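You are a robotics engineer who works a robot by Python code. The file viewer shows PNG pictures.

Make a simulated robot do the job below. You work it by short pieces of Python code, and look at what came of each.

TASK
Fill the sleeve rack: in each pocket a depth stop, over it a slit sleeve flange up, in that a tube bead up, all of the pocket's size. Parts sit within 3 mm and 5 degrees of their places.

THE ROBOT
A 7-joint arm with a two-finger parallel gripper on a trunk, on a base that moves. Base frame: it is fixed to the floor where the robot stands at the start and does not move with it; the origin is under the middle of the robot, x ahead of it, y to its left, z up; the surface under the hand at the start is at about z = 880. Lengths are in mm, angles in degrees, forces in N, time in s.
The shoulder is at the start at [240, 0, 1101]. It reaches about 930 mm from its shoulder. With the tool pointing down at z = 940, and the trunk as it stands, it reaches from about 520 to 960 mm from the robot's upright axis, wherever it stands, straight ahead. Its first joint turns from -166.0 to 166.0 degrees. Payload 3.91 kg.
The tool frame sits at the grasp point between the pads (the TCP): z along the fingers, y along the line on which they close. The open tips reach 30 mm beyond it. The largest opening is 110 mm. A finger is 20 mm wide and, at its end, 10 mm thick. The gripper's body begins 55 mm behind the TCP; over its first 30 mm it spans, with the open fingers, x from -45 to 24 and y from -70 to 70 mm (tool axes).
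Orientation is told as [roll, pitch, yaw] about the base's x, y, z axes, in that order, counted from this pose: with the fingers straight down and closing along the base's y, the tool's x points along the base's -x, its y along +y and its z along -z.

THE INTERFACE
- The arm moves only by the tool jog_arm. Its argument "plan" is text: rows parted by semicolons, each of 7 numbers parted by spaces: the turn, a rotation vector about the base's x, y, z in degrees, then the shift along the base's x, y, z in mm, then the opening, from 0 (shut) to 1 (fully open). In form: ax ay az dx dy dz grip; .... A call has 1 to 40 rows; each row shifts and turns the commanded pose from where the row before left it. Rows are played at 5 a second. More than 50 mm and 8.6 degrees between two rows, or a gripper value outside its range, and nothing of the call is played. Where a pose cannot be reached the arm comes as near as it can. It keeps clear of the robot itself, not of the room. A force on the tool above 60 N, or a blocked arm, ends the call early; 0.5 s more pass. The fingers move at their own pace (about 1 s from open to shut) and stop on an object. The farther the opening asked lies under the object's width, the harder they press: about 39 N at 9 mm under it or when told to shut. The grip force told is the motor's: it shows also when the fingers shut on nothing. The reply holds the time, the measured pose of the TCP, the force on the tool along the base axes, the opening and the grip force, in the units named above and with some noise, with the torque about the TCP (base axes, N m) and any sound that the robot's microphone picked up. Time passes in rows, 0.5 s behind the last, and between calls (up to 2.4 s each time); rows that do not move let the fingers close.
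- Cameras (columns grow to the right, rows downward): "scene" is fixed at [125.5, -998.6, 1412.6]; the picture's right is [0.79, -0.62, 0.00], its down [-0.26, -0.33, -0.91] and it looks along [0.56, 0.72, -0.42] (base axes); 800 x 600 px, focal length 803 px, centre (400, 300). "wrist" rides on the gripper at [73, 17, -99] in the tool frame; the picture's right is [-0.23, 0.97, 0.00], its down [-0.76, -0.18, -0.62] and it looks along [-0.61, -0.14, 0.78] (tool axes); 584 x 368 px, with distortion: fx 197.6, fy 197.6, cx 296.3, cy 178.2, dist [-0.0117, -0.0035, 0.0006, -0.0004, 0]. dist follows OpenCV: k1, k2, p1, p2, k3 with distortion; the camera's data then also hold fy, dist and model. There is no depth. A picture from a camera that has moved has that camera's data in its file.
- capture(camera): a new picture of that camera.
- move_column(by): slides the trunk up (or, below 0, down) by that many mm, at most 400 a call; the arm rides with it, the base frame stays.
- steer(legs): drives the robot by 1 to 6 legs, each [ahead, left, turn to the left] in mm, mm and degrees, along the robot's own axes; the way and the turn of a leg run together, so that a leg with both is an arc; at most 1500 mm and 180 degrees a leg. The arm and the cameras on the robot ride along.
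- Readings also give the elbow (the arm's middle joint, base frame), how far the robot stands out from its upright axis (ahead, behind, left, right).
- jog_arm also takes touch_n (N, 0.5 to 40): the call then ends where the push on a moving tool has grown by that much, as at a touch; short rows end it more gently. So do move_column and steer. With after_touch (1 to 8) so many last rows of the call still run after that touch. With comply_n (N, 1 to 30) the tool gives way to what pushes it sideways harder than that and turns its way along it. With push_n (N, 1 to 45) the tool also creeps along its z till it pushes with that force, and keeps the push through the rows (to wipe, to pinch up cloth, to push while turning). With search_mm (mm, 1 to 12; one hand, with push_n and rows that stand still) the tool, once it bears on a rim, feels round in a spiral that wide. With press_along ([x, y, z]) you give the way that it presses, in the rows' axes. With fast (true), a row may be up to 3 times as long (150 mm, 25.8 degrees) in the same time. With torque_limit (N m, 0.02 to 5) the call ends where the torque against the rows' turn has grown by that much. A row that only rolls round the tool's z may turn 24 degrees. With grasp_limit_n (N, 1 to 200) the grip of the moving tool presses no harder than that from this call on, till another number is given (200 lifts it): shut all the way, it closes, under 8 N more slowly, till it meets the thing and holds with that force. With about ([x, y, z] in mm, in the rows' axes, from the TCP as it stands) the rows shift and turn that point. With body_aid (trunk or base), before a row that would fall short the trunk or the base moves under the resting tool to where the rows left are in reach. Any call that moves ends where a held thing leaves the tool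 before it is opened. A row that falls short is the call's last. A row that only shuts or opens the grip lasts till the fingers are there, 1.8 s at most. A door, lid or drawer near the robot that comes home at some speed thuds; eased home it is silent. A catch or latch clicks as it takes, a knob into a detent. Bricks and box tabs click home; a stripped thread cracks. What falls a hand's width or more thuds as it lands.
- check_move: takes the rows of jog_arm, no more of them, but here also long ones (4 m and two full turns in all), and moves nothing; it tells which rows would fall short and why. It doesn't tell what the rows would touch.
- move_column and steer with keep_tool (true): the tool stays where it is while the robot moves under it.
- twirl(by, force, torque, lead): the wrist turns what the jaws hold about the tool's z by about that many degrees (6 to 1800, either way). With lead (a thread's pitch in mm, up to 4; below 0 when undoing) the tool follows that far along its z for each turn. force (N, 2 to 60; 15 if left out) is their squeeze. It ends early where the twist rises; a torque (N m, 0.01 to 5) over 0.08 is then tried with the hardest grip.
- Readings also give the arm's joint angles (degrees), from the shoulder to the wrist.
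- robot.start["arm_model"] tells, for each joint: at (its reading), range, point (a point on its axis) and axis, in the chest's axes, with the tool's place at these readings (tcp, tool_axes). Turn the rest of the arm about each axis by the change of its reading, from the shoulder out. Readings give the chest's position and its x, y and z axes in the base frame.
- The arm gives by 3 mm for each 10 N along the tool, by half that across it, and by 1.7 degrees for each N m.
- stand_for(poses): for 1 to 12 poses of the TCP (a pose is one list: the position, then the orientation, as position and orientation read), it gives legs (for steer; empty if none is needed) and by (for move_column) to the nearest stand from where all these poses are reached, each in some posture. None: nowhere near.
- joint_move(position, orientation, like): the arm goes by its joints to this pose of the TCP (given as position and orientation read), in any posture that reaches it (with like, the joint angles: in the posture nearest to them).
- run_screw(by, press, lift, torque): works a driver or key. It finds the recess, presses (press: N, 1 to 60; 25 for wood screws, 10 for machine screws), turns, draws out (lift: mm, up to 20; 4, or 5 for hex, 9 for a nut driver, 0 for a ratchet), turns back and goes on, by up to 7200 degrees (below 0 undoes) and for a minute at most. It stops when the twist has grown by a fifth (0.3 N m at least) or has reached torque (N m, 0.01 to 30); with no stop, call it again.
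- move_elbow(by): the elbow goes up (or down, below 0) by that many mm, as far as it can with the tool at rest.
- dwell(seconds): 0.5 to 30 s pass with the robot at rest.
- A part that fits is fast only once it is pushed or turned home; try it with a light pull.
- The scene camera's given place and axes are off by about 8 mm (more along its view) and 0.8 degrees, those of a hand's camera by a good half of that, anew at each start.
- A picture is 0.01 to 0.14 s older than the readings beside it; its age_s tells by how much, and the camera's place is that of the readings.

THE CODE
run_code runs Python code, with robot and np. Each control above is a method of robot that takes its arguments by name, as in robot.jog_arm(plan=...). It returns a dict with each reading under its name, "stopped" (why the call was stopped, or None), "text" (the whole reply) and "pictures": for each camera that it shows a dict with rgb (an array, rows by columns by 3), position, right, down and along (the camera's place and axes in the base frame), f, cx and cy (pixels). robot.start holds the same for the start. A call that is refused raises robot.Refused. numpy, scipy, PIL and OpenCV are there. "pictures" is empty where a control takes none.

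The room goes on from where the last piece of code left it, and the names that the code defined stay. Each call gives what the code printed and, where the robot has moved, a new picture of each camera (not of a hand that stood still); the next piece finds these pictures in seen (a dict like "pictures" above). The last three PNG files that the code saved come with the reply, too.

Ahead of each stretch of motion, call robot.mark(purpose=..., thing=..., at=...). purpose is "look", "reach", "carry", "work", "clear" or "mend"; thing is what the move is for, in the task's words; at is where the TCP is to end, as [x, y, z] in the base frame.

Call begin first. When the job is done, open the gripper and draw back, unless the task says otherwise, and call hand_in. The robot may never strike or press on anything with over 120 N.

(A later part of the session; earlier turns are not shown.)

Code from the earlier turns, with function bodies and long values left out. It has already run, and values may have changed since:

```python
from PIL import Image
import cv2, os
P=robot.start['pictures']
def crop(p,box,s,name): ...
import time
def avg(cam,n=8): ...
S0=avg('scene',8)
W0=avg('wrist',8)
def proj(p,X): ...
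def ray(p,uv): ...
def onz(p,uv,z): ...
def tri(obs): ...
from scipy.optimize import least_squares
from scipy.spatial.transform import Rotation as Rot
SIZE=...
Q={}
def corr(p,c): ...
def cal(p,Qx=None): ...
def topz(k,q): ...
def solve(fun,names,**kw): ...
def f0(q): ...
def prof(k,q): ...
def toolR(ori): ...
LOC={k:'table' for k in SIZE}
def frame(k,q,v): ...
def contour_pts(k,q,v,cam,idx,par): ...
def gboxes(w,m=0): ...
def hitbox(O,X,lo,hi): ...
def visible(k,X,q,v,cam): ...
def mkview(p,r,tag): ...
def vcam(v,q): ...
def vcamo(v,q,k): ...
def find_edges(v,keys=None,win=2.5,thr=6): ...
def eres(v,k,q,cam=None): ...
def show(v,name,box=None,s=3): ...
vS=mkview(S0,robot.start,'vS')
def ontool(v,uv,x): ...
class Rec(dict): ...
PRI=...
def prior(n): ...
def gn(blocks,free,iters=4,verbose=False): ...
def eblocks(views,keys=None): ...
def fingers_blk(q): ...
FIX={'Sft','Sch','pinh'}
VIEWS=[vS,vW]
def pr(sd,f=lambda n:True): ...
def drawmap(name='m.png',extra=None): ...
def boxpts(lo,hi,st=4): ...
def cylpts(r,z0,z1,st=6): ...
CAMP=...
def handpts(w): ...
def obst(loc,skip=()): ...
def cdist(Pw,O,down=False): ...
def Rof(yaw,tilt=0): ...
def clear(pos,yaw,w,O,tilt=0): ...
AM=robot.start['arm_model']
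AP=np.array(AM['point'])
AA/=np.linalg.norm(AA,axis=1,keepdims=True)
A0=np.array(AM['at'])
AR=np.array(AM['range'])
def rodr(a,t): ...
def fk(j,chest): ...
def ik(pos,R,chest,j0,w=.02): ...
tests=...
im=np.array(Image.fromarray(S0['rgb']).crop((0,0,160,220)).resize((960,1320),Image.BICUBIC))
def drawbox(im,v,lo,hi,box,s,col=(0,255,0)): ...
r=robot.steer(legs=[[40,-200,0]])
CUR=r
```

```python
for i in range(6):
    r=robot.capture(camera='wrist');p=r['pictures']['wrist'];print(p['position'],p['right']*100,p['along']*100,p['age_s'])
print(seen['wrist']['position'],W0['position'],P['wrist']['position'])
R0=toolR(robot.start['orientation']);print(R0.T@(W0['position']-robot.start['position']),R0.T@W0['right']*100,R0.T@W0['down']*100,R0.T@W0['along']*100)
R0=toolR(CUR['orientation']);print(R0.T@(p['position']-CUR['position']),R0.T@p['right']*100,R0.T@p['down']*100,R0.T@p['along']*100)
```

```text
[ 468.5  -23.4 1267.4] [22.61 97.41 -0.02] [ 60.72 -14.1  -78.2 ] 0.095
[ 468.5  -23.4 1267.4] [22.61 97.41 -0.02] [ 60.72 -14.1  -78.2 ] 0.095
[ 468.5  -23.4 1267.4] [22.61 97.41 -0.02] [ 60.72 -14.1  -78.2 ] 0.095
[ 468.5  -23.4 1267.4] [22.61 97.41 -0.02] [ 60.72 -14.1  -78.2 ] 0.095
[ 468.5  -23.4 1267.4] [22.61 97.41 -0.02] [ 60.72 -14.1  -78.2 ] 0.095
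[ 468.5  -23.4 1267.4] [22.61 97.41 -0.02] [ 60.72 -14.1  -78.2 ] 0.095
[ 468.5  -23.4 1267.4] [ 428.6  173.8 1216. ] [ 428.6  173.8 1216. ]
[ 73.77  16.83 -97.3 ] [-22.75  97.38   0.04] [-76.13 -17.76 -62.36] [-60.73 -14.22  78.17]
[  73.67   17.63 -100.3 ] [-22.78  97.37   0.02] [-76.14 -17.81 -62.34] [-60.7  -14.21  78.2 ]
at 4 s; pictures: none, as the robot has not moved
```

```python
MP=np.array([73.2,17.1,-99.]);MM=np.array([[-.2277,.9737,0],[-.7613,-.178,-.6235],[-.6071,-.142,.7818]]).T
U,_,V_=np.linalg.svd(MM);MM=U@V_
LOG=[];NV=[0]
def wview(p,r,tag):
    M=np.stack([p['right'],p['down'],p['along']],1);U,_,V_=np.linalg.svd(M);Rc=U@V_@MM.T
    pc=p['position']-Rc@MP
    R=Rot.from_matrix([Rc,toolR(r['orientation'])]).mean().as_matrix();pos=(pc+np.array(r['position']))/2
    q=dict(p);q['position']=pos+R@MP;q['right'],q['down'],q['along']=(R@MM).T
    v=mkview(q,r,tag);v['R']=R;v['pos']=pos;v['pc']=pc;v['Rc']=Rc;v['rd']={k:x for k,x in r.items() if k not in('pictures','text')}
    return v
def prior(n):
    if n in PRI: return PRI[n]
    if '_' in n: return (0,.6 if int(n[-1])<3 else .06)
    if n[-3:] in('hrx','hry'): return (0,.5)
    if n[-2:] in('px','py','pz'): return (0,.5)
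    return None
def snap(n=3,add=True):
    NV[0]+=1;v=wview(avg('wrist',n),CUR,f'v{NV[0]}')
    if add: VIEWS.append(v)
    return v
def gboxes(w,m=0):
    h=w/2
    B=[((-10,h,0),(10,h+10,30)),((-10,-h-10,0),(10,-h,30)),((-10,h,-45),(10,h+15.5,3)),((-10,-h-15.5,-45),(10,-h,3)),
       ((-13,h-2,-60),(13,h+17,-42)),((-13,-h-17,-60),(13,-h+2,-42)),((-26,-max(56,h+16),-105),(26,max(56,h+16),-55)),((-45,-35,-100),(-24,35,-58)),((-42,-42,-250),(42,42,-100))]
    return [(np.array(a)-m,np.array(b)+m) for a,b in B]
vW=wview(W0,robot.start,'v0');VIEWS[1]=vW
v1=snap(5)
def fingers_blk(q):
    s=cal(S0,q);w=cal(vW['p'],q);F=lambda L:vW['pos']+(np.array(L)+[0,0,30-q['tipz']])@vW['R'].T
    a=((proj(s,F([[10,-65,0],[-10,-65,0],[10,55,0],[-10,55,0]]))-np.array([[692,1188],[774,1173],[503,1086],[584,1074]])/6)/1.).ravel()
    b=((proj(w,F([[10,-55,0],[-10,-55,0],[10,55,0],[-10,55,0]]))-np.array([[225,152.5],[235.5,171.5],[376.5,120.5],[376.8,145.5]]))/1.2).ravel()
    return np.r_[a,b]
EXTRA=[(fingers_blk,None,1)]
for win in(2.5,1.5):
    for v in VIEWS: find_edges(v,win=win)
    sd=gn(eblocks(VIEWS)+EXTRA,lambda n:n not in FIX,4)
pr(sd);show(v1,'a.png',(0,30,540,280),3)

# ---- motion
def euler(R): return Rot.from_matrix(R@np.diag([-1.,1,-1])).as_euler('xyz',degrees=True)
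CMD=dict(pos=v1['pos'].copy(),R=v1['R'].copy(),yaw=0.1,tilt=0.,w=110.)
HELD=[None]
def heldpts():
    k=HELD[0]
    if not k: return np.zeros((0,3))
    h,_,_,(zo,ro),_=prof(k,Q);a=np.linspace(0,2*np.pi,36,endpoint=False)
    return np.array([(-Q[k+'hx']+np.interp(z,zo,ro)*np.cos(t),np.interp(z,zo,ro)*np.sin(t),-Q[k+'hz']+h-z) for t in a for z in np.linspace(0,h-2,int(h/8))])
def path(wps,vmax=46,acc=16,vend=8,v0=10,rmax=8.):
    """wps: (x,y,z,yaw,tilt,width,corner radius); returns rows' absolute poses"""
    W=[np.r_[CMD['pos'],CMD['yaw'],CMD['tilt'],CMD['w']]]+[np.array(w[:6],float) for w in wps];rad=[0]+[w[6] if len(w)>6 else 40 for w in wps]
    D=[W[0]]
    for i in range(1,len(W)):
        a=D[-1];b=W[i]
        if i==len(W)-1: D+=list(np.linspace(a,b,60)[1:]);break
        c=W[i+1];l1=np.linalg.norm((b-a)[:3]);l2=np.linalg.norm((c-b)[:3])
        p=b+(a-b)*min(1,rad[i]/max(l1,1e-6));n=b+(c-b)*min(.5 if i<len(W)-2 else 1,rad[i]/max(l2,1e-6))
        D+=list(np.linspace(a,p,60)[1:]);D+=[(1-t)**2*p+2*t*(1-t)*b+t*t*n for t in np.linspace(0,1,30)[1:]]
    D=np.array(D);dD=np.diff(D,axis=0)
    ds=np.maximum(np.linalg.norm(dD[:,:3],axis=1),np.hypot(dD[:,3],dD[:,4])*46/rmax);keep=np.r_[True,ds>1e-7];D=D[keep];ds=ds[ds>1e-7]
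    T=np.diff(D[:,:3],axis=0)/ds[:,None];kap=np.r_[0,np.linalg.norm(np.diff(T,axis=0),axis=1)/((ds[1:]+ds[:-1])/2),0]
    vv=np.minimum(vmax,np.maximum(8,np.sqrt(acc/(kap+1e-9))));vv[0]=min(v0*.5,vmax);vv[-1]=min(vend*.4,vmax)
    for i in range(1,len(vv)): vv[i]=min(vv[i],np.sqrt(vv[i-1]**2+2*acc*ds[i-1]))
    for i in range(len(vv)-2,-1,-1): vv[i]=min(vv[i],np.sqrt(vv[i+1]**2+2*acc*.7*ds[i]))
    t=np.r_[0,np.cumsum(ds/((vv[1:]+vv[:-1])/2))];n=int(np.ceil(t[-1]));tt=np.linspace(0,t[-1],n+1)[1:]
    return np.stack([np.interp(tt,t,D[:,c]) for c in range(6)],1)
def check(A,skip=(),w=None,verbose=True):
    O=obst(LOC,skip);prev=np.r_[CMD['pos'],CMD['yaw'],CMD['tilt'],CMD['w']];out=[];hp=heldpts();oh=[]
    for a in A:
        b=(999,None);bh=(999,None)
        for t in(.33,.66,1):
            x=prev+(a-prev)*t;R=Rof(x[3],x[4]);ww=w or (CUR['grip_width']+2 if HELD[0] else x[5])
            b=min(b,cdist(x[:3]+handpts(ww)@R.T,O),key=lambda u:u[0])
            if len(hp): bh=min(bh,cdist(x[:3]+hp@R.T,O),key=lambda u:u[0])
        out.append(b);oh.append(bh);prev=a
    m=min(out,key=lambda u:u[0]);mh=min(oh,key=lambda u:u[0])
    if verbose: print('rows',len(A),'hand clearance',m,'row',out.index(m),'held',mh,'row',oh.index(mh))
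    return min(m[0],mh[0])
def rows(A):
    p=CMD['pos'];R=CMD['R'];S=[]
    for a in A:
        R2=Rof(a[3],a[4]);rv=np.degrees(Rot.from_matrix(R2@R.T).as_rotvec());d=a[:3]-p
        S.append(' '.join(f'{x:.3f}' for x in np.r_[rv,d])+f' {np.clip(a[5]/110,0,1):.4f}');p=a[:3];R=R2
    return '; '.join(S)
def brief(r): print('t',r['t'],'pos',r['position'],'ori',r['orientation'],'F',r['force'],'M',r['torque'],'w',r['grip_width'],r['finger_force'],'j',r['joint angles'],'elb',r['elbow'],'trunk',r['trunk travel left (down, up)'][1],'STOP' if r['stopped'] else '',r['stopped'] or '',{k:x for k,x in r.items() if k not in robot.start})
def play(A,**kw):
    global CUR
    A=np.atleast_2d(np.array(A,float))
    r=robot.jog_arm(plan=rows(A),**kw);CUR=r;a=A[-1]
    CMD.update(pos=a[:3].copy(),R=Rof(a[3],a[4]),yaw=a[3],tilt=a[4],w=a[5])
    LOG.append((a.copy(),{k:x for k,x in r.items() if k!='pictures'}))
    brief(r);print('   err',np.array(r['position'])-a[:3])
    if r['stopped']: CMD['pos']=np.array(r['position'],float)
    return r
def here(): return np.r_[CMD['pos'],CMD['yaw'],CMD['tilt'],CMD['w']]
def xy(k): return np.array([Q[k+'x'],Q[k+'y']])
A=path([(*xy('Db2'),1075,72,0,62,50),(*xy('Db2'),1000,72,0,60)])
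check(A);print(A);print(robot.check_move(plan=rows(A))['text'])
```

```text
Db1x=671.17(0.73) Db1y=111.07(0.69) Db2x=532.75(1.48) Db2y=-544.75(1.58) Dch=0.64(0.14) Dh=34.71(0.15) Dhole=5.05(0.10) Dr1x=772.20(0.91) Dr1y=84.68(0.80) Dr2x=656.21(1.54) Dr2y=-556.76(1.65) Dr3x=849.10(1.78) Dr3y=-594.15(1.90) Dro=-0.29(0.08) Dy1x=825.31(1.12) Dy1y=182.44(1.06) Dy2x=839.31(1.07) Dy2y=76.84(0.91) PB1x=577.41(0.63) PB1y=-58.46(0.64) PB2x=675.60(1.09) PB2y=-318.84(1.13) PR1x=579.94(0.76) PR1y=-163.58(0.78) PR2x=668.28(0.70) PR2y=-3.93(0.66) PR3x=673.18(0.92) PR3y=-213.85(0.92) PY1x=582.33(0.93) PY1y=-268.54(0.97) PY2x=670.68(0.79) PY2y=-108.84(0.76) Pch=1.70(0.10) Pri=5.17(0.09) Pro=12.59(0.10) S1x=750.17(0.96) S1y=168.42(1.00) S2x=794.63(1.36) S2y=-388.92(1.40) S3x=688.65(1.38) S3y=-469.51(1.47) S4x=563.92(1.31) S4y=-463.75(1.40) S5x=542.45(1.64) S5y=-619.29(1.76) S6x=649.63(1.71) S6y=-642.64(1.85) S7x=770.04(1.73) S7y=-616.02(1.86) Schz=3.38(0.15) Sfl=8.78(0.15) Sh=109.67(0.33) Sri=0.12(0.09) Sro=4.76(0.10) T1x=563.67(0.60) T1y=165.47(0.67) T2x=656.16(0.74) T2y=171.96(0.73) T3x=804.78(1.00) T3y=-2.65(0.91) T4x=796.00(1.01) T4y=-82.65(0.94) T5x=810.50(1.11) T5y=-177.37(1.07) T6x=790.59(1.21) T6y=-289.72(1.21) T7x=811.18(1.58) T7y=-510.53(1.66) Tb=1.95(0.11) Th34=149.07(0.41) Th42=169.11(0.47) Th50=189.15(0.51) Tri34=-4.92(0.17) Tri42=-4.39(0.08) Tri50=-5.00(0.17) Tro=-0.00(0.11) plate=12.53(0.17) ringh=16.50(0.13) s0=3.57(2.65) s1=3.39(1.25) s2=7.95(2.91) s3=0.60(0.03) s4=0.37(0.12) s5=0.97(0.06) tipz=0.14(0.95) v0_0=-0.31(0.51) v0_1=0.12(0.43) v0_2=-0.24(0.46) v0_3=0.00(0.05) v0_4=-0.01(0.05) v0_5=0.00(0.04) v1_0=0.46(0.47) v1_1=0.14(0.44) v1_2=-0.08(0.45) v1_3=-0.01(0.05) v1_4=0.01(0.05) v1_5=0.01(0.04) w0=-1.77(0.50) w1=0.06(0.72) w2=0.62(1.02) w3=-0.15(0.05) w4=-0.28(0.09) w5=0.20(0.11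) zt=879.35(1.31)
rows 16 hand clearance (32.2, 'S5') row 14 held (999, None) row 0
[[ 541.72  -53.65 1165.35    1.96    0.    108.76]
 [ 541.2   -81.89 1160.15    5.98    0.    106.07]
 [ 540.42 -124.39 1152.34   12.04    0.    102.03]
 [ 539.6  -169.54 1144.03   18.48    0.     97.73]
 [ 538.77 -214.69 1135.72   24.92    0.     93.43]
 [ 537.95 -259.85 1127.42   31.36    0.     89.13]
 [ 537.13 -305.   1119.11   37.8     0.     84.83]
 [ 536.3  -350.15 1110.8    44.24    0.     80.53]
 [ 535.48 -395.3  1102.49   50.68    0.     76.23]
 [ 534.65 -440.45 1094.19   57.12    0.     71.93]
 [ 533.85 -484.51 1086.08   63.41    0.     67.74]
 [ 533.23 -518.49 1076.2    68.25    0.     64.4 ]
 [ 532.87 -537.85 1056.68   71.02    0.     62.13]
 [ 532.75 -544.67 1028.71   71.99    0.     60.77]
 [ 532.75 -544.75 1008.78   72.      0.     60.23]
 [ 532.75 -544.75 1000.     72.      0.     60.  ]]
every row is in reach
at 4 s; pictures: scene, wrist, a.png
```

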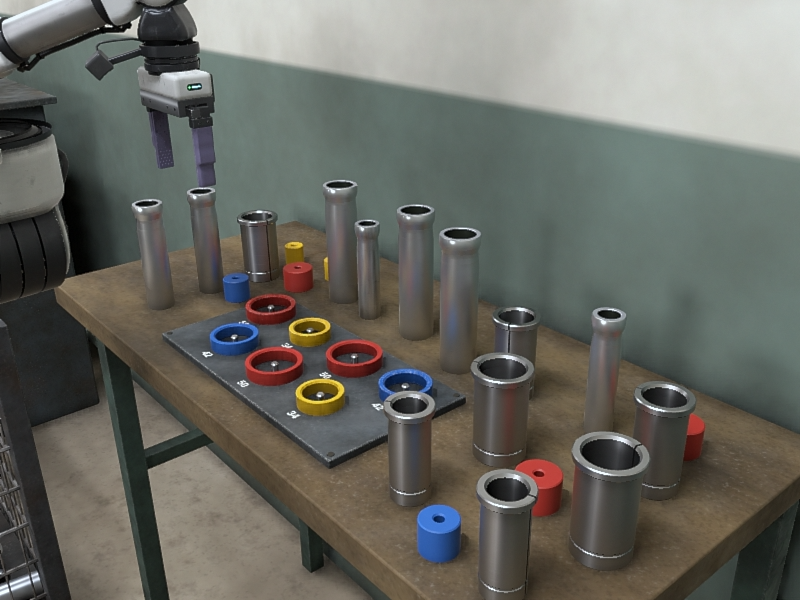

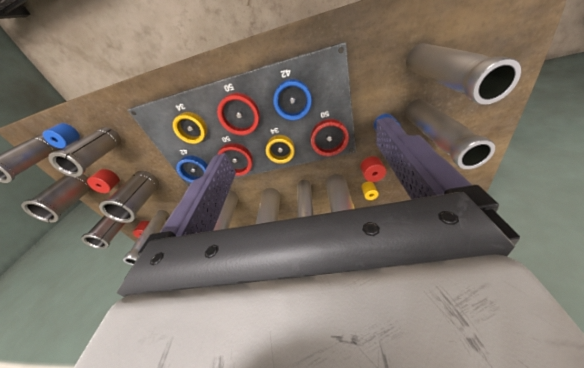

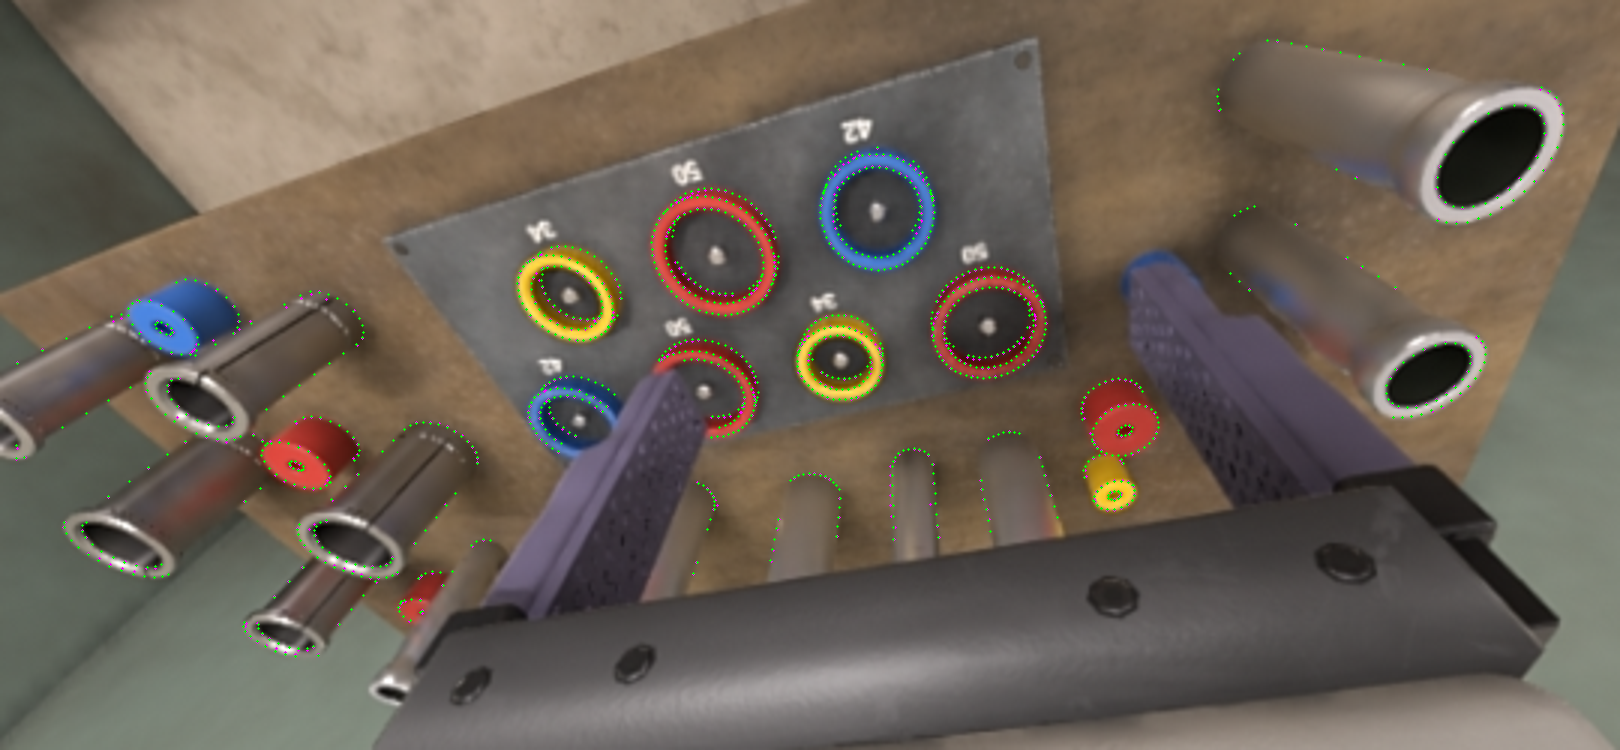

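```python
robot.mark(purpose='reach',thing='depth stop 42',at=[*map(float,xy('Db2')),930])
A=path([(*xy('Db2'),1075,72,0,62,50),(*xy('Db2'),985,72,0,60)]);check(A,['Db2'])
play(A)
def update(v,keys=None,wins=(3,1.5)):
    for win in wins:
        find_edges(v,keys,win=win)
        gn(eblocks([v]),lambda n:n.startswith(v['tag']+'_') or n[-2:] in('hx','hy','hz') or n[-3:] in('hrx','hry'),3)
    find_edges(v,keys,win=1.5)
v=snap();update(v)
for win in(2,1.5):
    sd=gn(eblocks(VIEWS)+EXTRA,lambda n:n not in FIX,3);find_edges(v,win=win)
pr(sd);show(v,'a.png',(0,0,584,300),2.7);print(v['pc']-CMD['pos'],euler(v['Rc']))
vs2=mkview(avg('scene',3),CUR,'vs2');vs2['pos']=v['pos']
```

```text
rows 17 hand clearance (32.1, 'S5') row 14 held (999, None) row 0
t 7.5 pos [533.1, -545.3, 986.1] ori [0.1, -0.3, 71.8] F [0.6, -0.9, 0.0] M [-0.01, -0.01, 0.03] w 60.1 0.1 j [-5.0, 104.4, 92.7, 117.7, 78.3, 81.3, -3.2] elb [629.7, -203.1, 1243.0] trunk 16.0   {"joints allow a turn about the tool's z of": [170.0, -170.0]}
   err [ 0.35 -0.55  1.1 ]
Db1x=670.97(0.57) Db1y=110.72(0.59) Db2x=531.93(0.68) Db2y=-544.51(0.67) Dch=0.67(0.13) Dh=34.65(0.12) Dhole=5.13(0.09) Dr1x=771.89(0.62) Dr1y=84.26(0.57) Dr2x=655.41(0.69) Dr2y=-556.48(0.68) Dr3x=848.02(0.82) Dr3y=-594.27(0.78) Dro=-0.34(0.05) Dy1x=825.12(0.78) Dy1y=181.97(0.82) Dy2x=838.91(0.68) Dy2y=76.37(0.60) PB1x=577.15(0.44) PB1y=-58.52(0.51) PB2x=674.98(0.51) PB2y=-318.85(0.52) PR1x=579.56(0.43) PR1y=-163.58(0.50) PR2x=668.00(0.49) PR2y=-4.14(0.51) PR3x=672.68(0.46) PR3y=-213.92(0.49) PY1x=581.83(0.46) PY1y=-268.48(0.51) PY2x=670.29(0.46) PY2y=-108.97(0.49) Pch=1.70(0.10) Pri=5.16(0.07) Pro=12.57(0.06) S1x=749.96(0.72) S1y=167.91(0.85) S2x=793.79(0.64) S2y=-388.98(0.62) S3x=687.83(0.62) S3y=-469.47(0.62) S4x=563.19(0.60) S4y=-463.61(0.62) S5x=541.55(0.75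) S5y=-619.04(0.73) S6x=648.61(0.77) S6y=-642.48(0.75) S7x=768.96(0.78) S7y=-615.82(0.76) Schz=3.57(0.11) Sfl=8.55(0.09) Sh=109.73(0.20) Sri=0.23(0.05) Sro=4.82(0.07) T1x=563.63(0.56) T1y=165.23(0.63) T2x=656.04(0.61) T2y=171.61(0.63) T3x=804.37(0.63) T3y=-3.00(0.63) T4x=795.51(0.59) T4y=-82.95(0.59) T5x=809.90(0.60) T5y=-177.61(0.59) T6x=789.90(0.59) T6y=-289.85(0.59) T7x=810.16(0.71) T7y=-510.56(0.69) Tb=1.92(0.10) Th34=148.93(0.24) Th42=168.91(0.28) Th50=188.97(0.29) Tri34=-4.95(0.15) Tri42=-4.41(0.08) Tri50=-5.01(0.16) Tro=-0.03(0.10) plate=12.46(0.16) ringh=16.49(0.13) s0=2.20(1.37) s1=3.45(1.07) s2=8.24(1.44) s3=0.61(0.02) s4=0.43(0.07) s5=0.99(0.04) tipz=0.15(0.95) v0_0=-0.39(0.48) v0_1=0.28(0.40) v0_2=-0.24(0.44) v0_3=0.01(0.04) v0_4=0.00(0.04) v0_5=-0.01(0.04) v1_0=0.47(0.41) v1_1=0.10(0.38) v1_2=-0.33(0.38) v1_3=-0.00(0.04) v1_4=0.02(0.04) v1_5=0.00(0.04) v2_0=-0.10(0.56) v2_1=-0.20(0.53) v2_2=0.29(0.44) v2_3=-0.01(0.05) v2_4=-0.03(0.04) v2_5=0.02(0.04) w0=-1.69(0.50) w1=-0.05(0.71) w2=0.75(0.99) w3=-0.17(0.04) w4=-0.34(0.06) w5=0.26(0.07) zt=879.75(1.14)
[-1.3  -1.38  0.72] [ 0.08 -0.19 71.83]
at 8 s; pictures: scene, wrist, a.png
```

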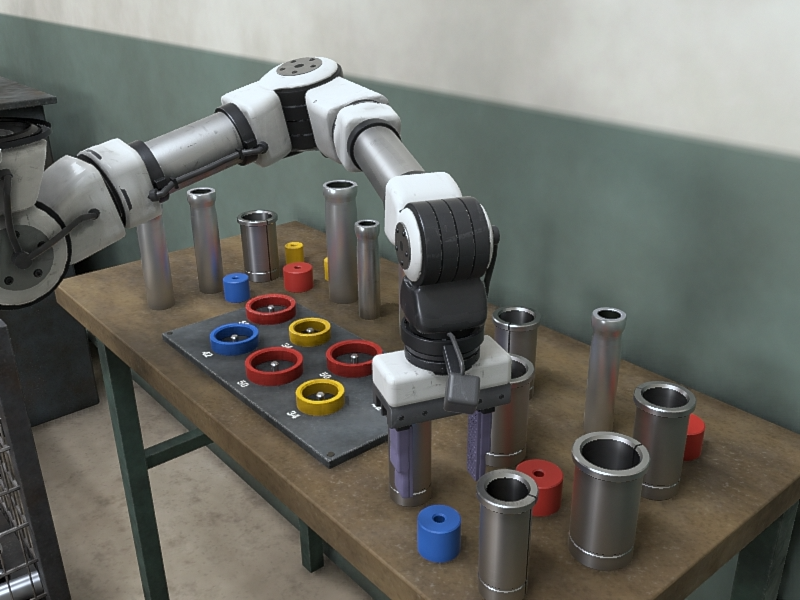

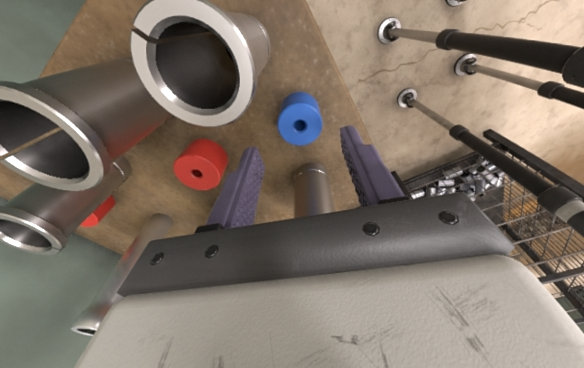

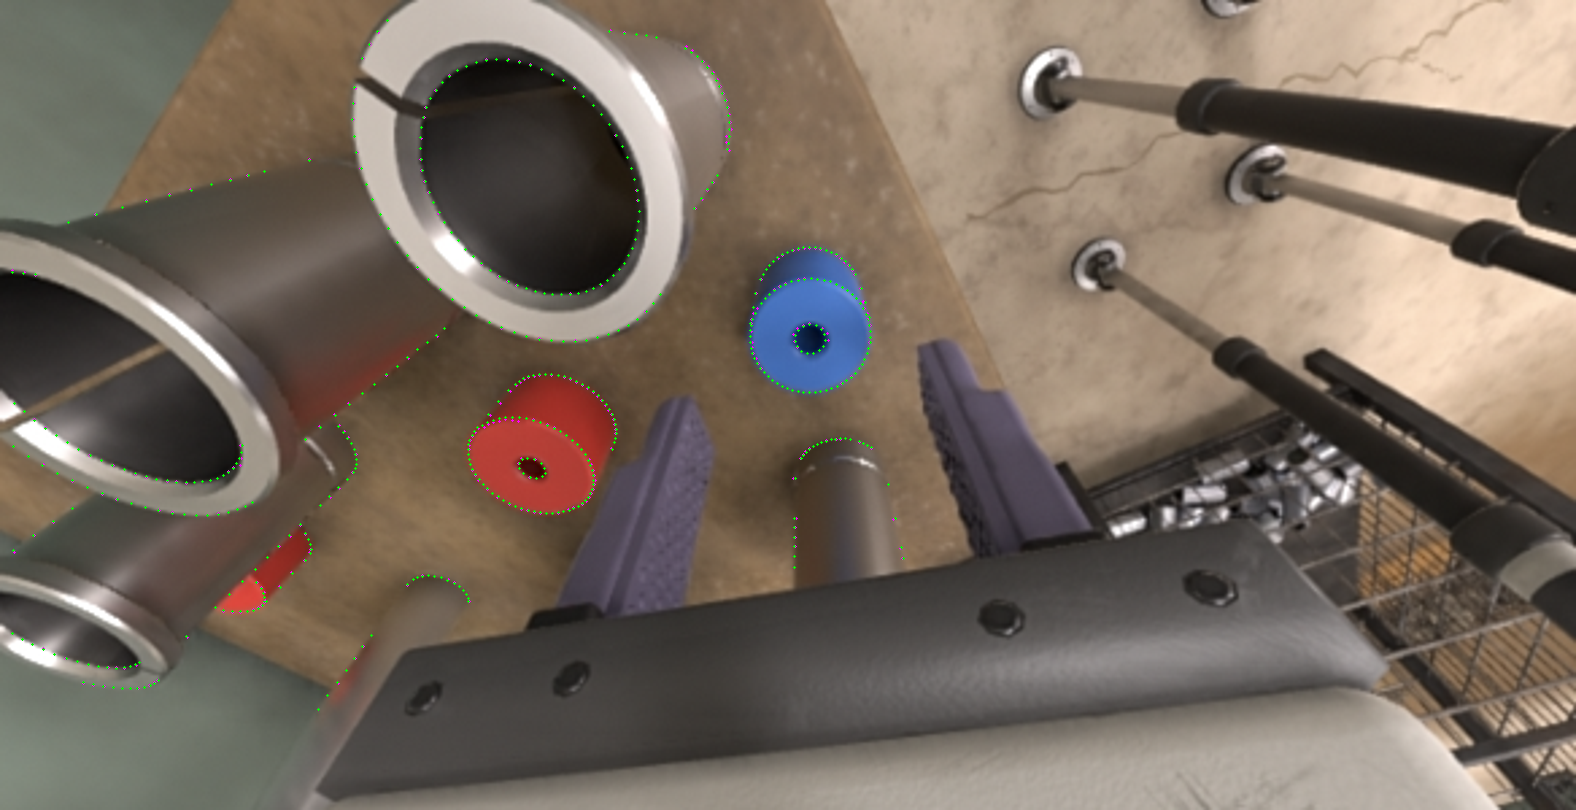

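```python
def tcp_of(v):
    c0=cal(v['p']);c1=corr(c0,[Q[f"{v['tag']}_{i}"] for i in range(6)])
    M0=np.stack([c0['right'],c0['down'],c0['along']],1);M1=np.stack([c1['right'],c1['down'],c1['along']],1)
    D=M1@M0.T;T=lambda X:c1['position']+D@(X-c0['position'])
    return T(v['pos']),D@v['R'],T,D
off=tcp_of(v)[0]-CMD['pos'];print(off)
def set_held(k):
    HELD[0]=k;LOC[k]='held'
    Q.update({k+'hx':0.,k+'hy':0.,k+'hz':Q['zt']+prof(k,Q)[0]-CMD['pos'][2]-off[2],k+'hrx':0.,k+'hry':0.})
k='Db2';g=np.r_[xy(k),Q['zt']+50]-off
A=path([(g[0],g[1],g[2]+25,72,0,60,15),(*g,72,0,60)],vmax=22,acc=10,vend=5);check(A,[k])
a=A[-1].copy();b=a.copy();b[5]=0
play(np.vstack([A,a,b]))
set_held(k)
v=snap();update(v)
print({n:round(Q[n],2) for n in Q if n.startswith(k+'h') or n.startswith(v['tag']+'_')},tcp_of(v)[0]-CMD['pos'])
show(v,'a.png',(200,70,420,240),6)
```

```text
[-0.31 -1.01  0.58]
rows 5 hand clearance (15.0, 'S4') row 4 held (999, None) row 0
t 9.9 pos [532.9, -542.6, 930.0] ori [0.1, -0.3, 71.8] F [-0.7, 0.3, 0.9] M [-0.01, 0.01, -0.01] w 39.2 38.8 j [-4.0, 100.6, 99.2, 118.2, 84.7, 77.2, -4.5] elb [635.2, -207.2, 1214.5] trunk 16.0   {'mean force': [-0.02, -0.05, 0.0], "joints allow a turn about the tool's z of": [170.0, -170.0]}
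   err [0.65 0.9  0.83]
{'Db2hx': -0.77, 'Db2hy': -0.05, 'Db2hz': np.float64(-15.92), 'Db2hrx': 0.08, 'Db2hry': -0.21, 'v3_0': -0.88, 'v3_1': -0.82, 'v3_2': 0.05, 'v3_3': 0.01, 'v3_4': -0.02, 'v3_5': 0.02} [ 0.58 -0.32  0.62]
at 10 s; pictures: scene, wrist, a.png
```

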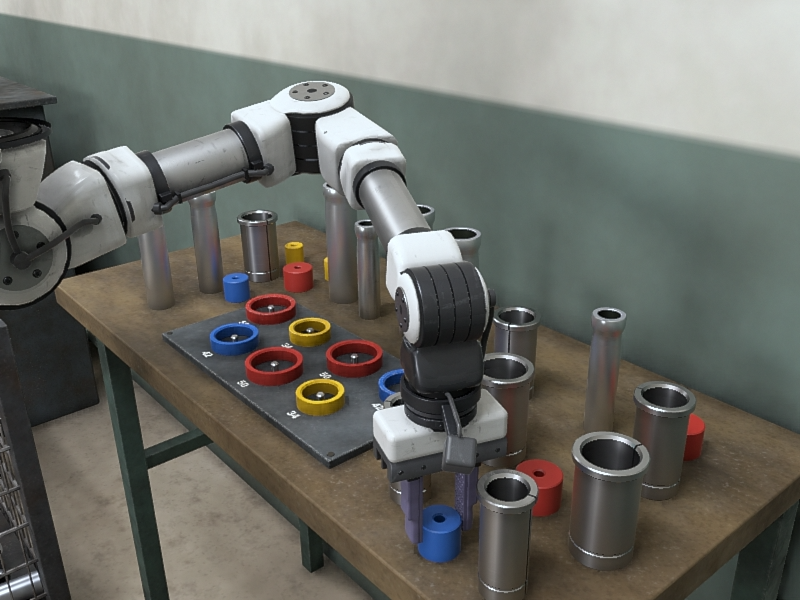

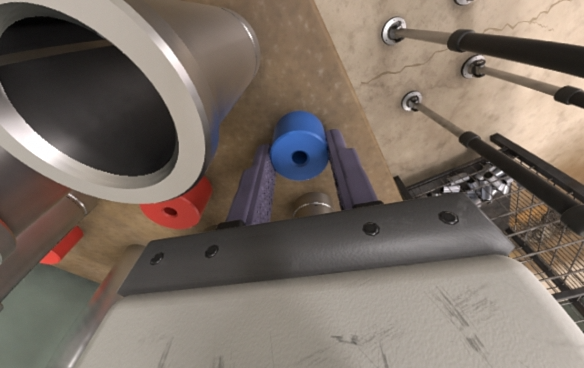

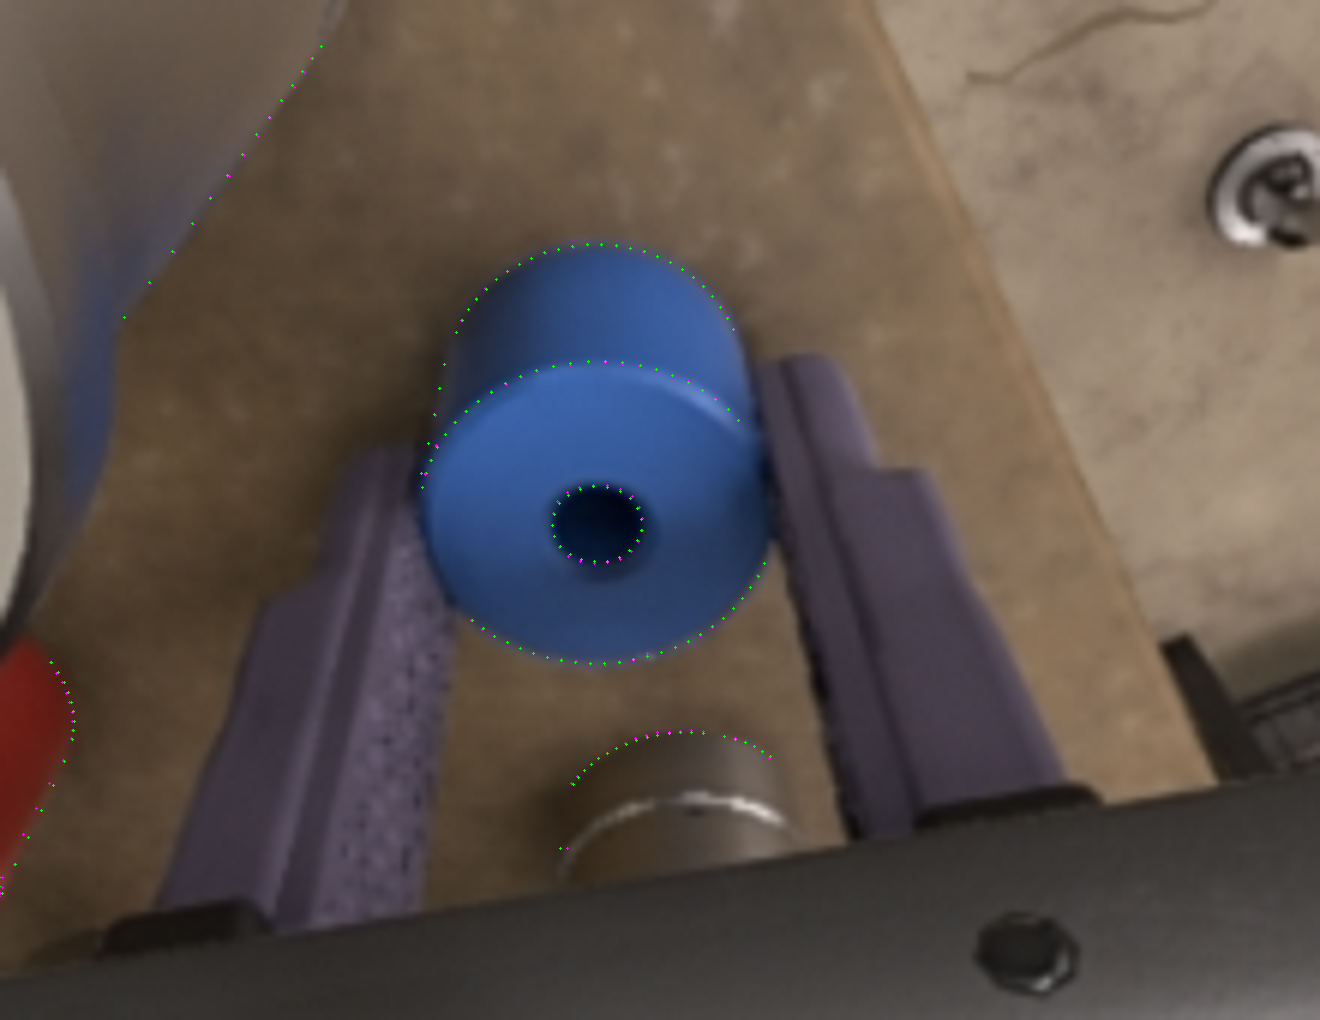

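```python
def ground_blk(v,k):
    def f(q):
        c0=cal(v['p'],q);c1=corr(c0,[q[f"{v['tag']}_{i}"] for i in range(6)])
        D=np.stack([c1['right'],c1['down'],c1['along']],1)@np.stack([c0['right'],c0['down'],c0['along']],1).T
        C,R=frame(k,q,v);C=c1['position']+D@(C-c0['position'])
        return np.array([(C[2]-q['zt'])/.15,q[k+'hy']/.25])
    return (f,None,1)
GV={};GV[k]=v;EXTRA.append(ground_blk(v,k))
def refit(vs,k=None,iters=3):
    tags=tuple(v['tag']+'_' for v in vs)
    return gn(eblocks(vs)+([ground_blk(GV[k],k)] if k and any(v is GV[k] for v in vs) else []),lambda n:n.startswith(tags) or (k and n.startswith(k+'h')),iters)
def hinfo(k): print(k,{n[len(k):]:round(float(Q[n]),2) for n in Q if n.startswith(k+'h')})
refit([v],k);hinfo(k)
def part_now(v,k):
    _,_,T,D=tcp_of(v);C,R=frame(k,Q,v);return T(C),D@R[:,2]
def aim(k,P_,zb,yaw,tilt=0):
    """TCP that puts the held part's bottom centre over pocket P_ at height zb"""
    C,_=frame(k,Q,dict(loc=LOC,pos=np.zeros(3),R=Rof(yaw,tilt)));return np.r_[xy(P_),zb]-C
zp=lambda:Q['zt']+Q['plate']
Pk='PB2';h=aim(k,Pk,zp()+24,70)
robot.mark(purpose='carry',thing='depth stop 42',at=[*map(float,aim(k,Pk,zp(),70))])
c=here()
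A=path([(c[0],c[1],1080,72,0,0,45),(h[0],h[1],1065,70,0,0,70),(*h,70,0,0)]);m=check(A,[Pk])
if m>10:
    play(A);v=snap();update(v);refit([GV[k],v],k);hinfo(k)
    C,ax=part_now(v,k);print('off to pocket',C-np.r_[xy(Pk),zp()],np.degrees(ax[:2]),tcp_of(v)[0]-CMD['pos'])
    show(v,'a.png',(200,50,420,220),6)
```

```text
Db2 {'hx': -1.01, 'hy': 0.01, 'hz': -15.44, 'hrx': -0.01, 'hry': -0.21}
rows 16 hand clearance (15.1, 'S4') row 0 held (29.1, 'S5') row 2
t 13.5 pos [675.4, -317.1, 968.2] ori [0.1, 0.0, 69.9] F [-0.3, -1.0, -0.2] M [-0.02, 0.0, 0.04] w 39.2 38.3 j [-44.0, 96.1, 90.1, 121.3, 84.7, 86.8, 32.8] elb [562.8, 23.0, 1189.1] trunk 16.0   {"joints allow a turn about the tool's z of": [140.0, -210.0]}
   err [0.11 0.92 1.9 ]
Db2 {'hx': -1.0, 'hy': 0.01, 'hz': -15.42, 'hrx': 0.03, 'hry': -0.19}
off to pocket [ 0.07  0.77 25.83] [ 0.09 -0.19] [0.2  0.77 1.81]
at 14 s; pictures: scene, wrist, a.png
```

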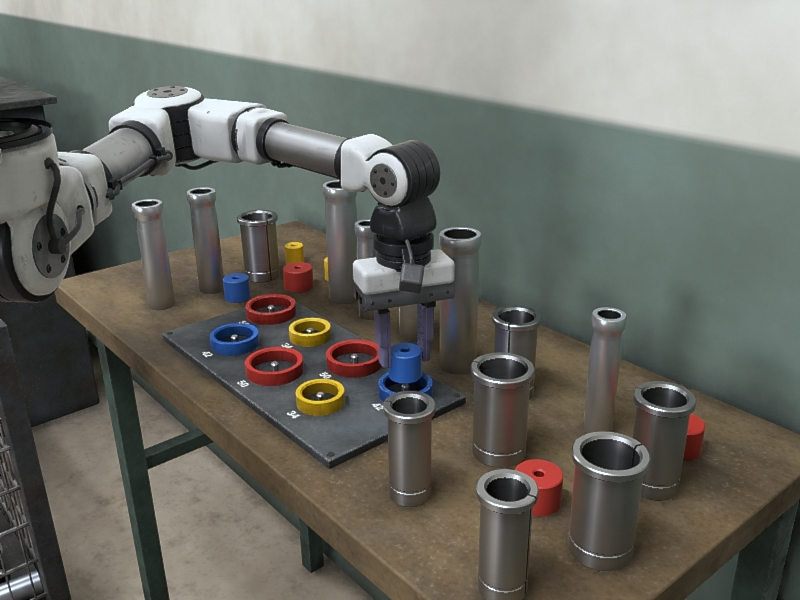

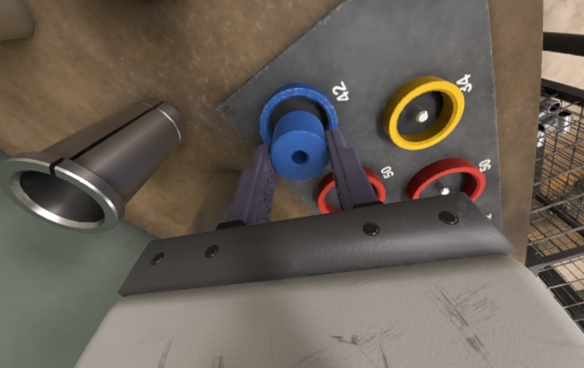

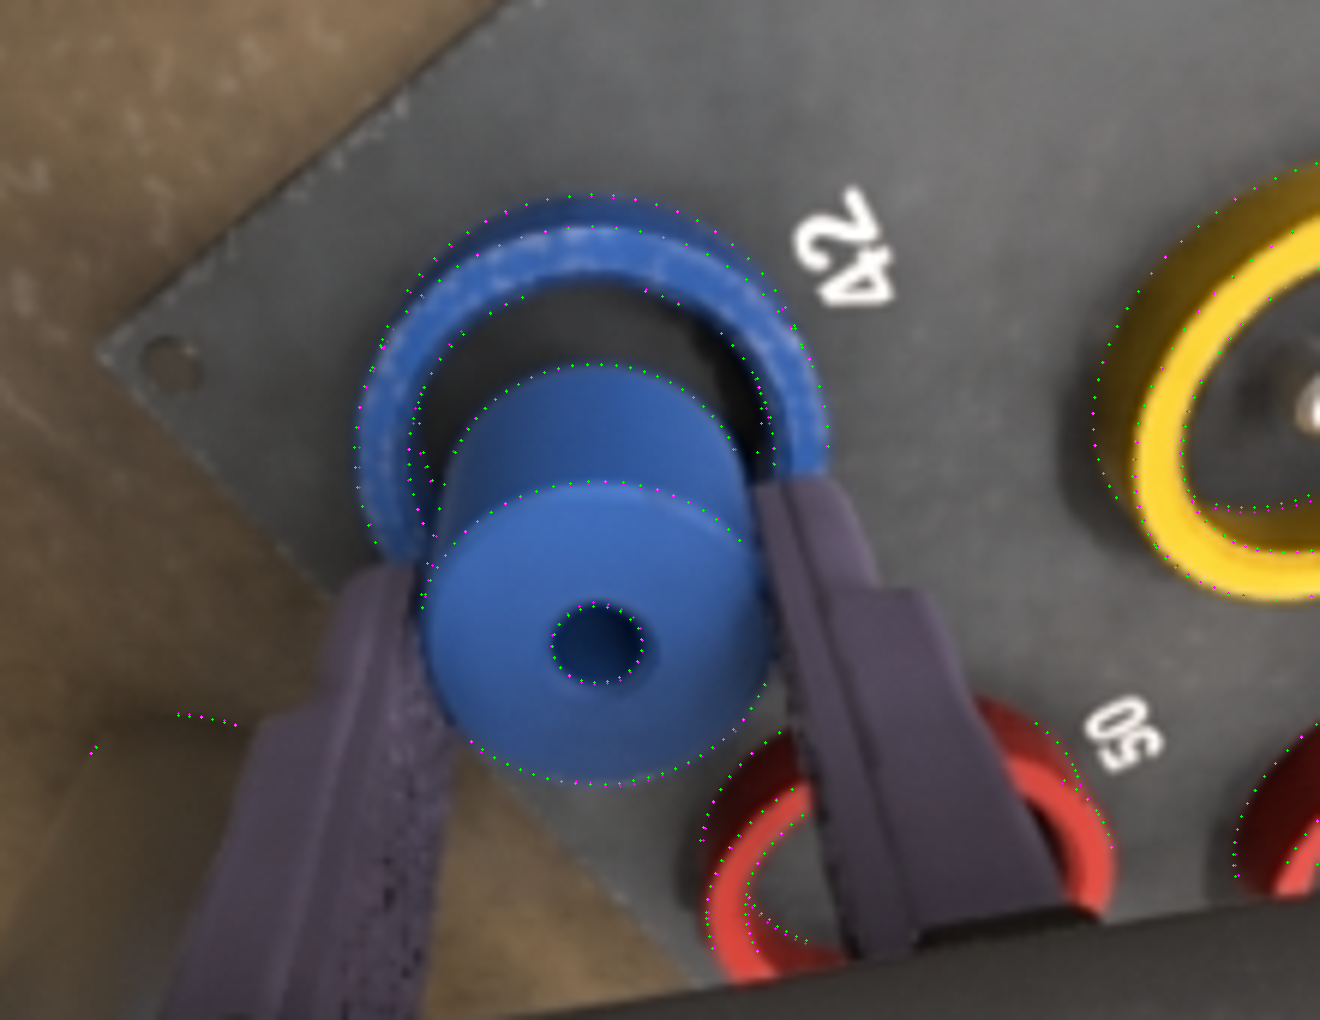

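```python
def glob(it=3):
    t0=time.time();sd=gn(eblocks(VIEWS)+EXTRA,lambda n:n not in FIX,it);print('BA %.1fs'%(time.time()-t0));return sd
sd=glob();pr(sd,lambda n:n[0] in 'Pwszpr' or n.startswith('Db2'))
C,ax=part_now(v,k);d=C-np.r_[xy(Pk),zp()];print(d)
def lower(d,extra=1.0,touch=6,step=5):
    c=here();n=int(np.ceil((d[2]+extra-3)/step));zs=list(np.linspace(0,d[2]+extra-3,n+1)[1:])+[d[2]+extra-1,d[2]+extra]
    A=[np.r_[c[:2]-d[:2],c[2]-z,c[3:]] for z in zs]
    return play(A,touch_n=touch)
r=lower(d);print(r['text'])
v=snap();update(v);refit([GV[k],v],k);hinfo(k)
C,ax=part_now(v,k);print('off to pocket',C-np.r_[xy(Pk),zp()],np.degrees(ax[:2]),tcp_of(v)[0]-CMD['pos'])
show(v,'a.png',(200,50,420,220),6)
```

```text
BA 0.8s
Db2hrx=0.02(0.25) Db2hry=-0.19(0.22) Db2hx=-1.15(0.43) Db2hy=-0.01(0.21) Db2hz=-15.33(1.11) Db2x=531.74(0.47) Db2y=-544.01(0.54) PB1x=576.90(0.39) PB1y=-58.44(0.41) PB2x=674.60(0.36) PB2y=-318.54(0.41) PR1x=579.35(0.36) PR1y=-163.36(0.39) PR2x=667.66(0.43) PR2y=-4.11(0.42) PR3x=672.28(0.35) PR3y=-213.63(0.39) PY1x=581.61(0.35) PY1y=-268.20(0.40) PY2x=669.94(0.39) PY2y=-108.84(0.41) Pch=1.68(0.09) Pri=5.16(0.05) Pro=12.48(0.05) plate=12.43(0.15) ringh=16.46(0.11) s0=1.87(1.00) s1=3.25(1.04) s2=9.16(1.25) s3=0.61(0.02) s4=0.42(0.05) s5=0.99(0.03) w0=-1.76(0.29) w1=-0.13(0.70) w2=0.77(0.96) w3=-0.17(0.04) w4=-0.34(0.05) w5=0.26(0.05) zt=880.11(1.11)
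[ 0.06  0.73 25.81]
t 15.4 pos [676.6, -317.3, 940.5] ori [0.1, 0.0, 69.9] F [0.9, 0.3, 0.7] M [-0.02, 0.0, 0.02] w 39.2 39.7 j [-43.5, 94.5, 93.3, 121.3, 87.8, 84.9, 32.4] elb [564.4, 24.8, 1180.1] trunk 16.0 STOP stopped in row 7: the force on the tool changed by as much as was asked; the commanded pose now lies on the row's line, as far along as the tool got {"joints allow a turn about the tool's z of": [140.0, -200.0], 'stopped in row 7': "the force on the tool changed by as much as was asked; the commanded pose now lies on the row's line, as far along as the tool got"}
   err [1.38 1.45 1.01]
t: 15.4
position: [676.6, -317.3, 940.5]
orientation: [0.1, 0.0, 69.9]
force: [0.9, 0.3, 0.7]
torque: [-0.02, 0.0, 0.02]
grip_width: 39.2
finger_force: 39.7
joint angles: [-43.5, 94.5, 93.3, 121.3, 87.8, 84.9, 32.4]
elbow: [564.4, 24.8, 1180.1]
joints allow a turn about the tool's z of: [140.0, -200.0]
trunk travel left (down, up): [-667.0, 16.0]
robot x, y, heading: [39.0, -195.1, 0.1]
stands out: [697.0, 340.0, 340.0, 340.0]
chest position: [178.6, -196.9, 1152.1]
chest axes: [[1.0, -0.0001, 0.0001], [0.0001, 1.0, 0.0], [-0.0001, 0.0, 1.0]]
stopped in row 7: the force on the tool changed by as much as was asked; the commanded pose now lies on the row's line, as far along as the tool got
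Db2 {'hx': -1.15, 'hy': -0.02, 'hz': -15.34, 'hrx': 0.12, 'hry': -0.24}
off to pocket [ 0.17 -0.16 -0.36] [ 0.16 -0.3 ] [-1.32 -0.5   1.64]
at 15 s; pictures: scene, wrist, a.png
```

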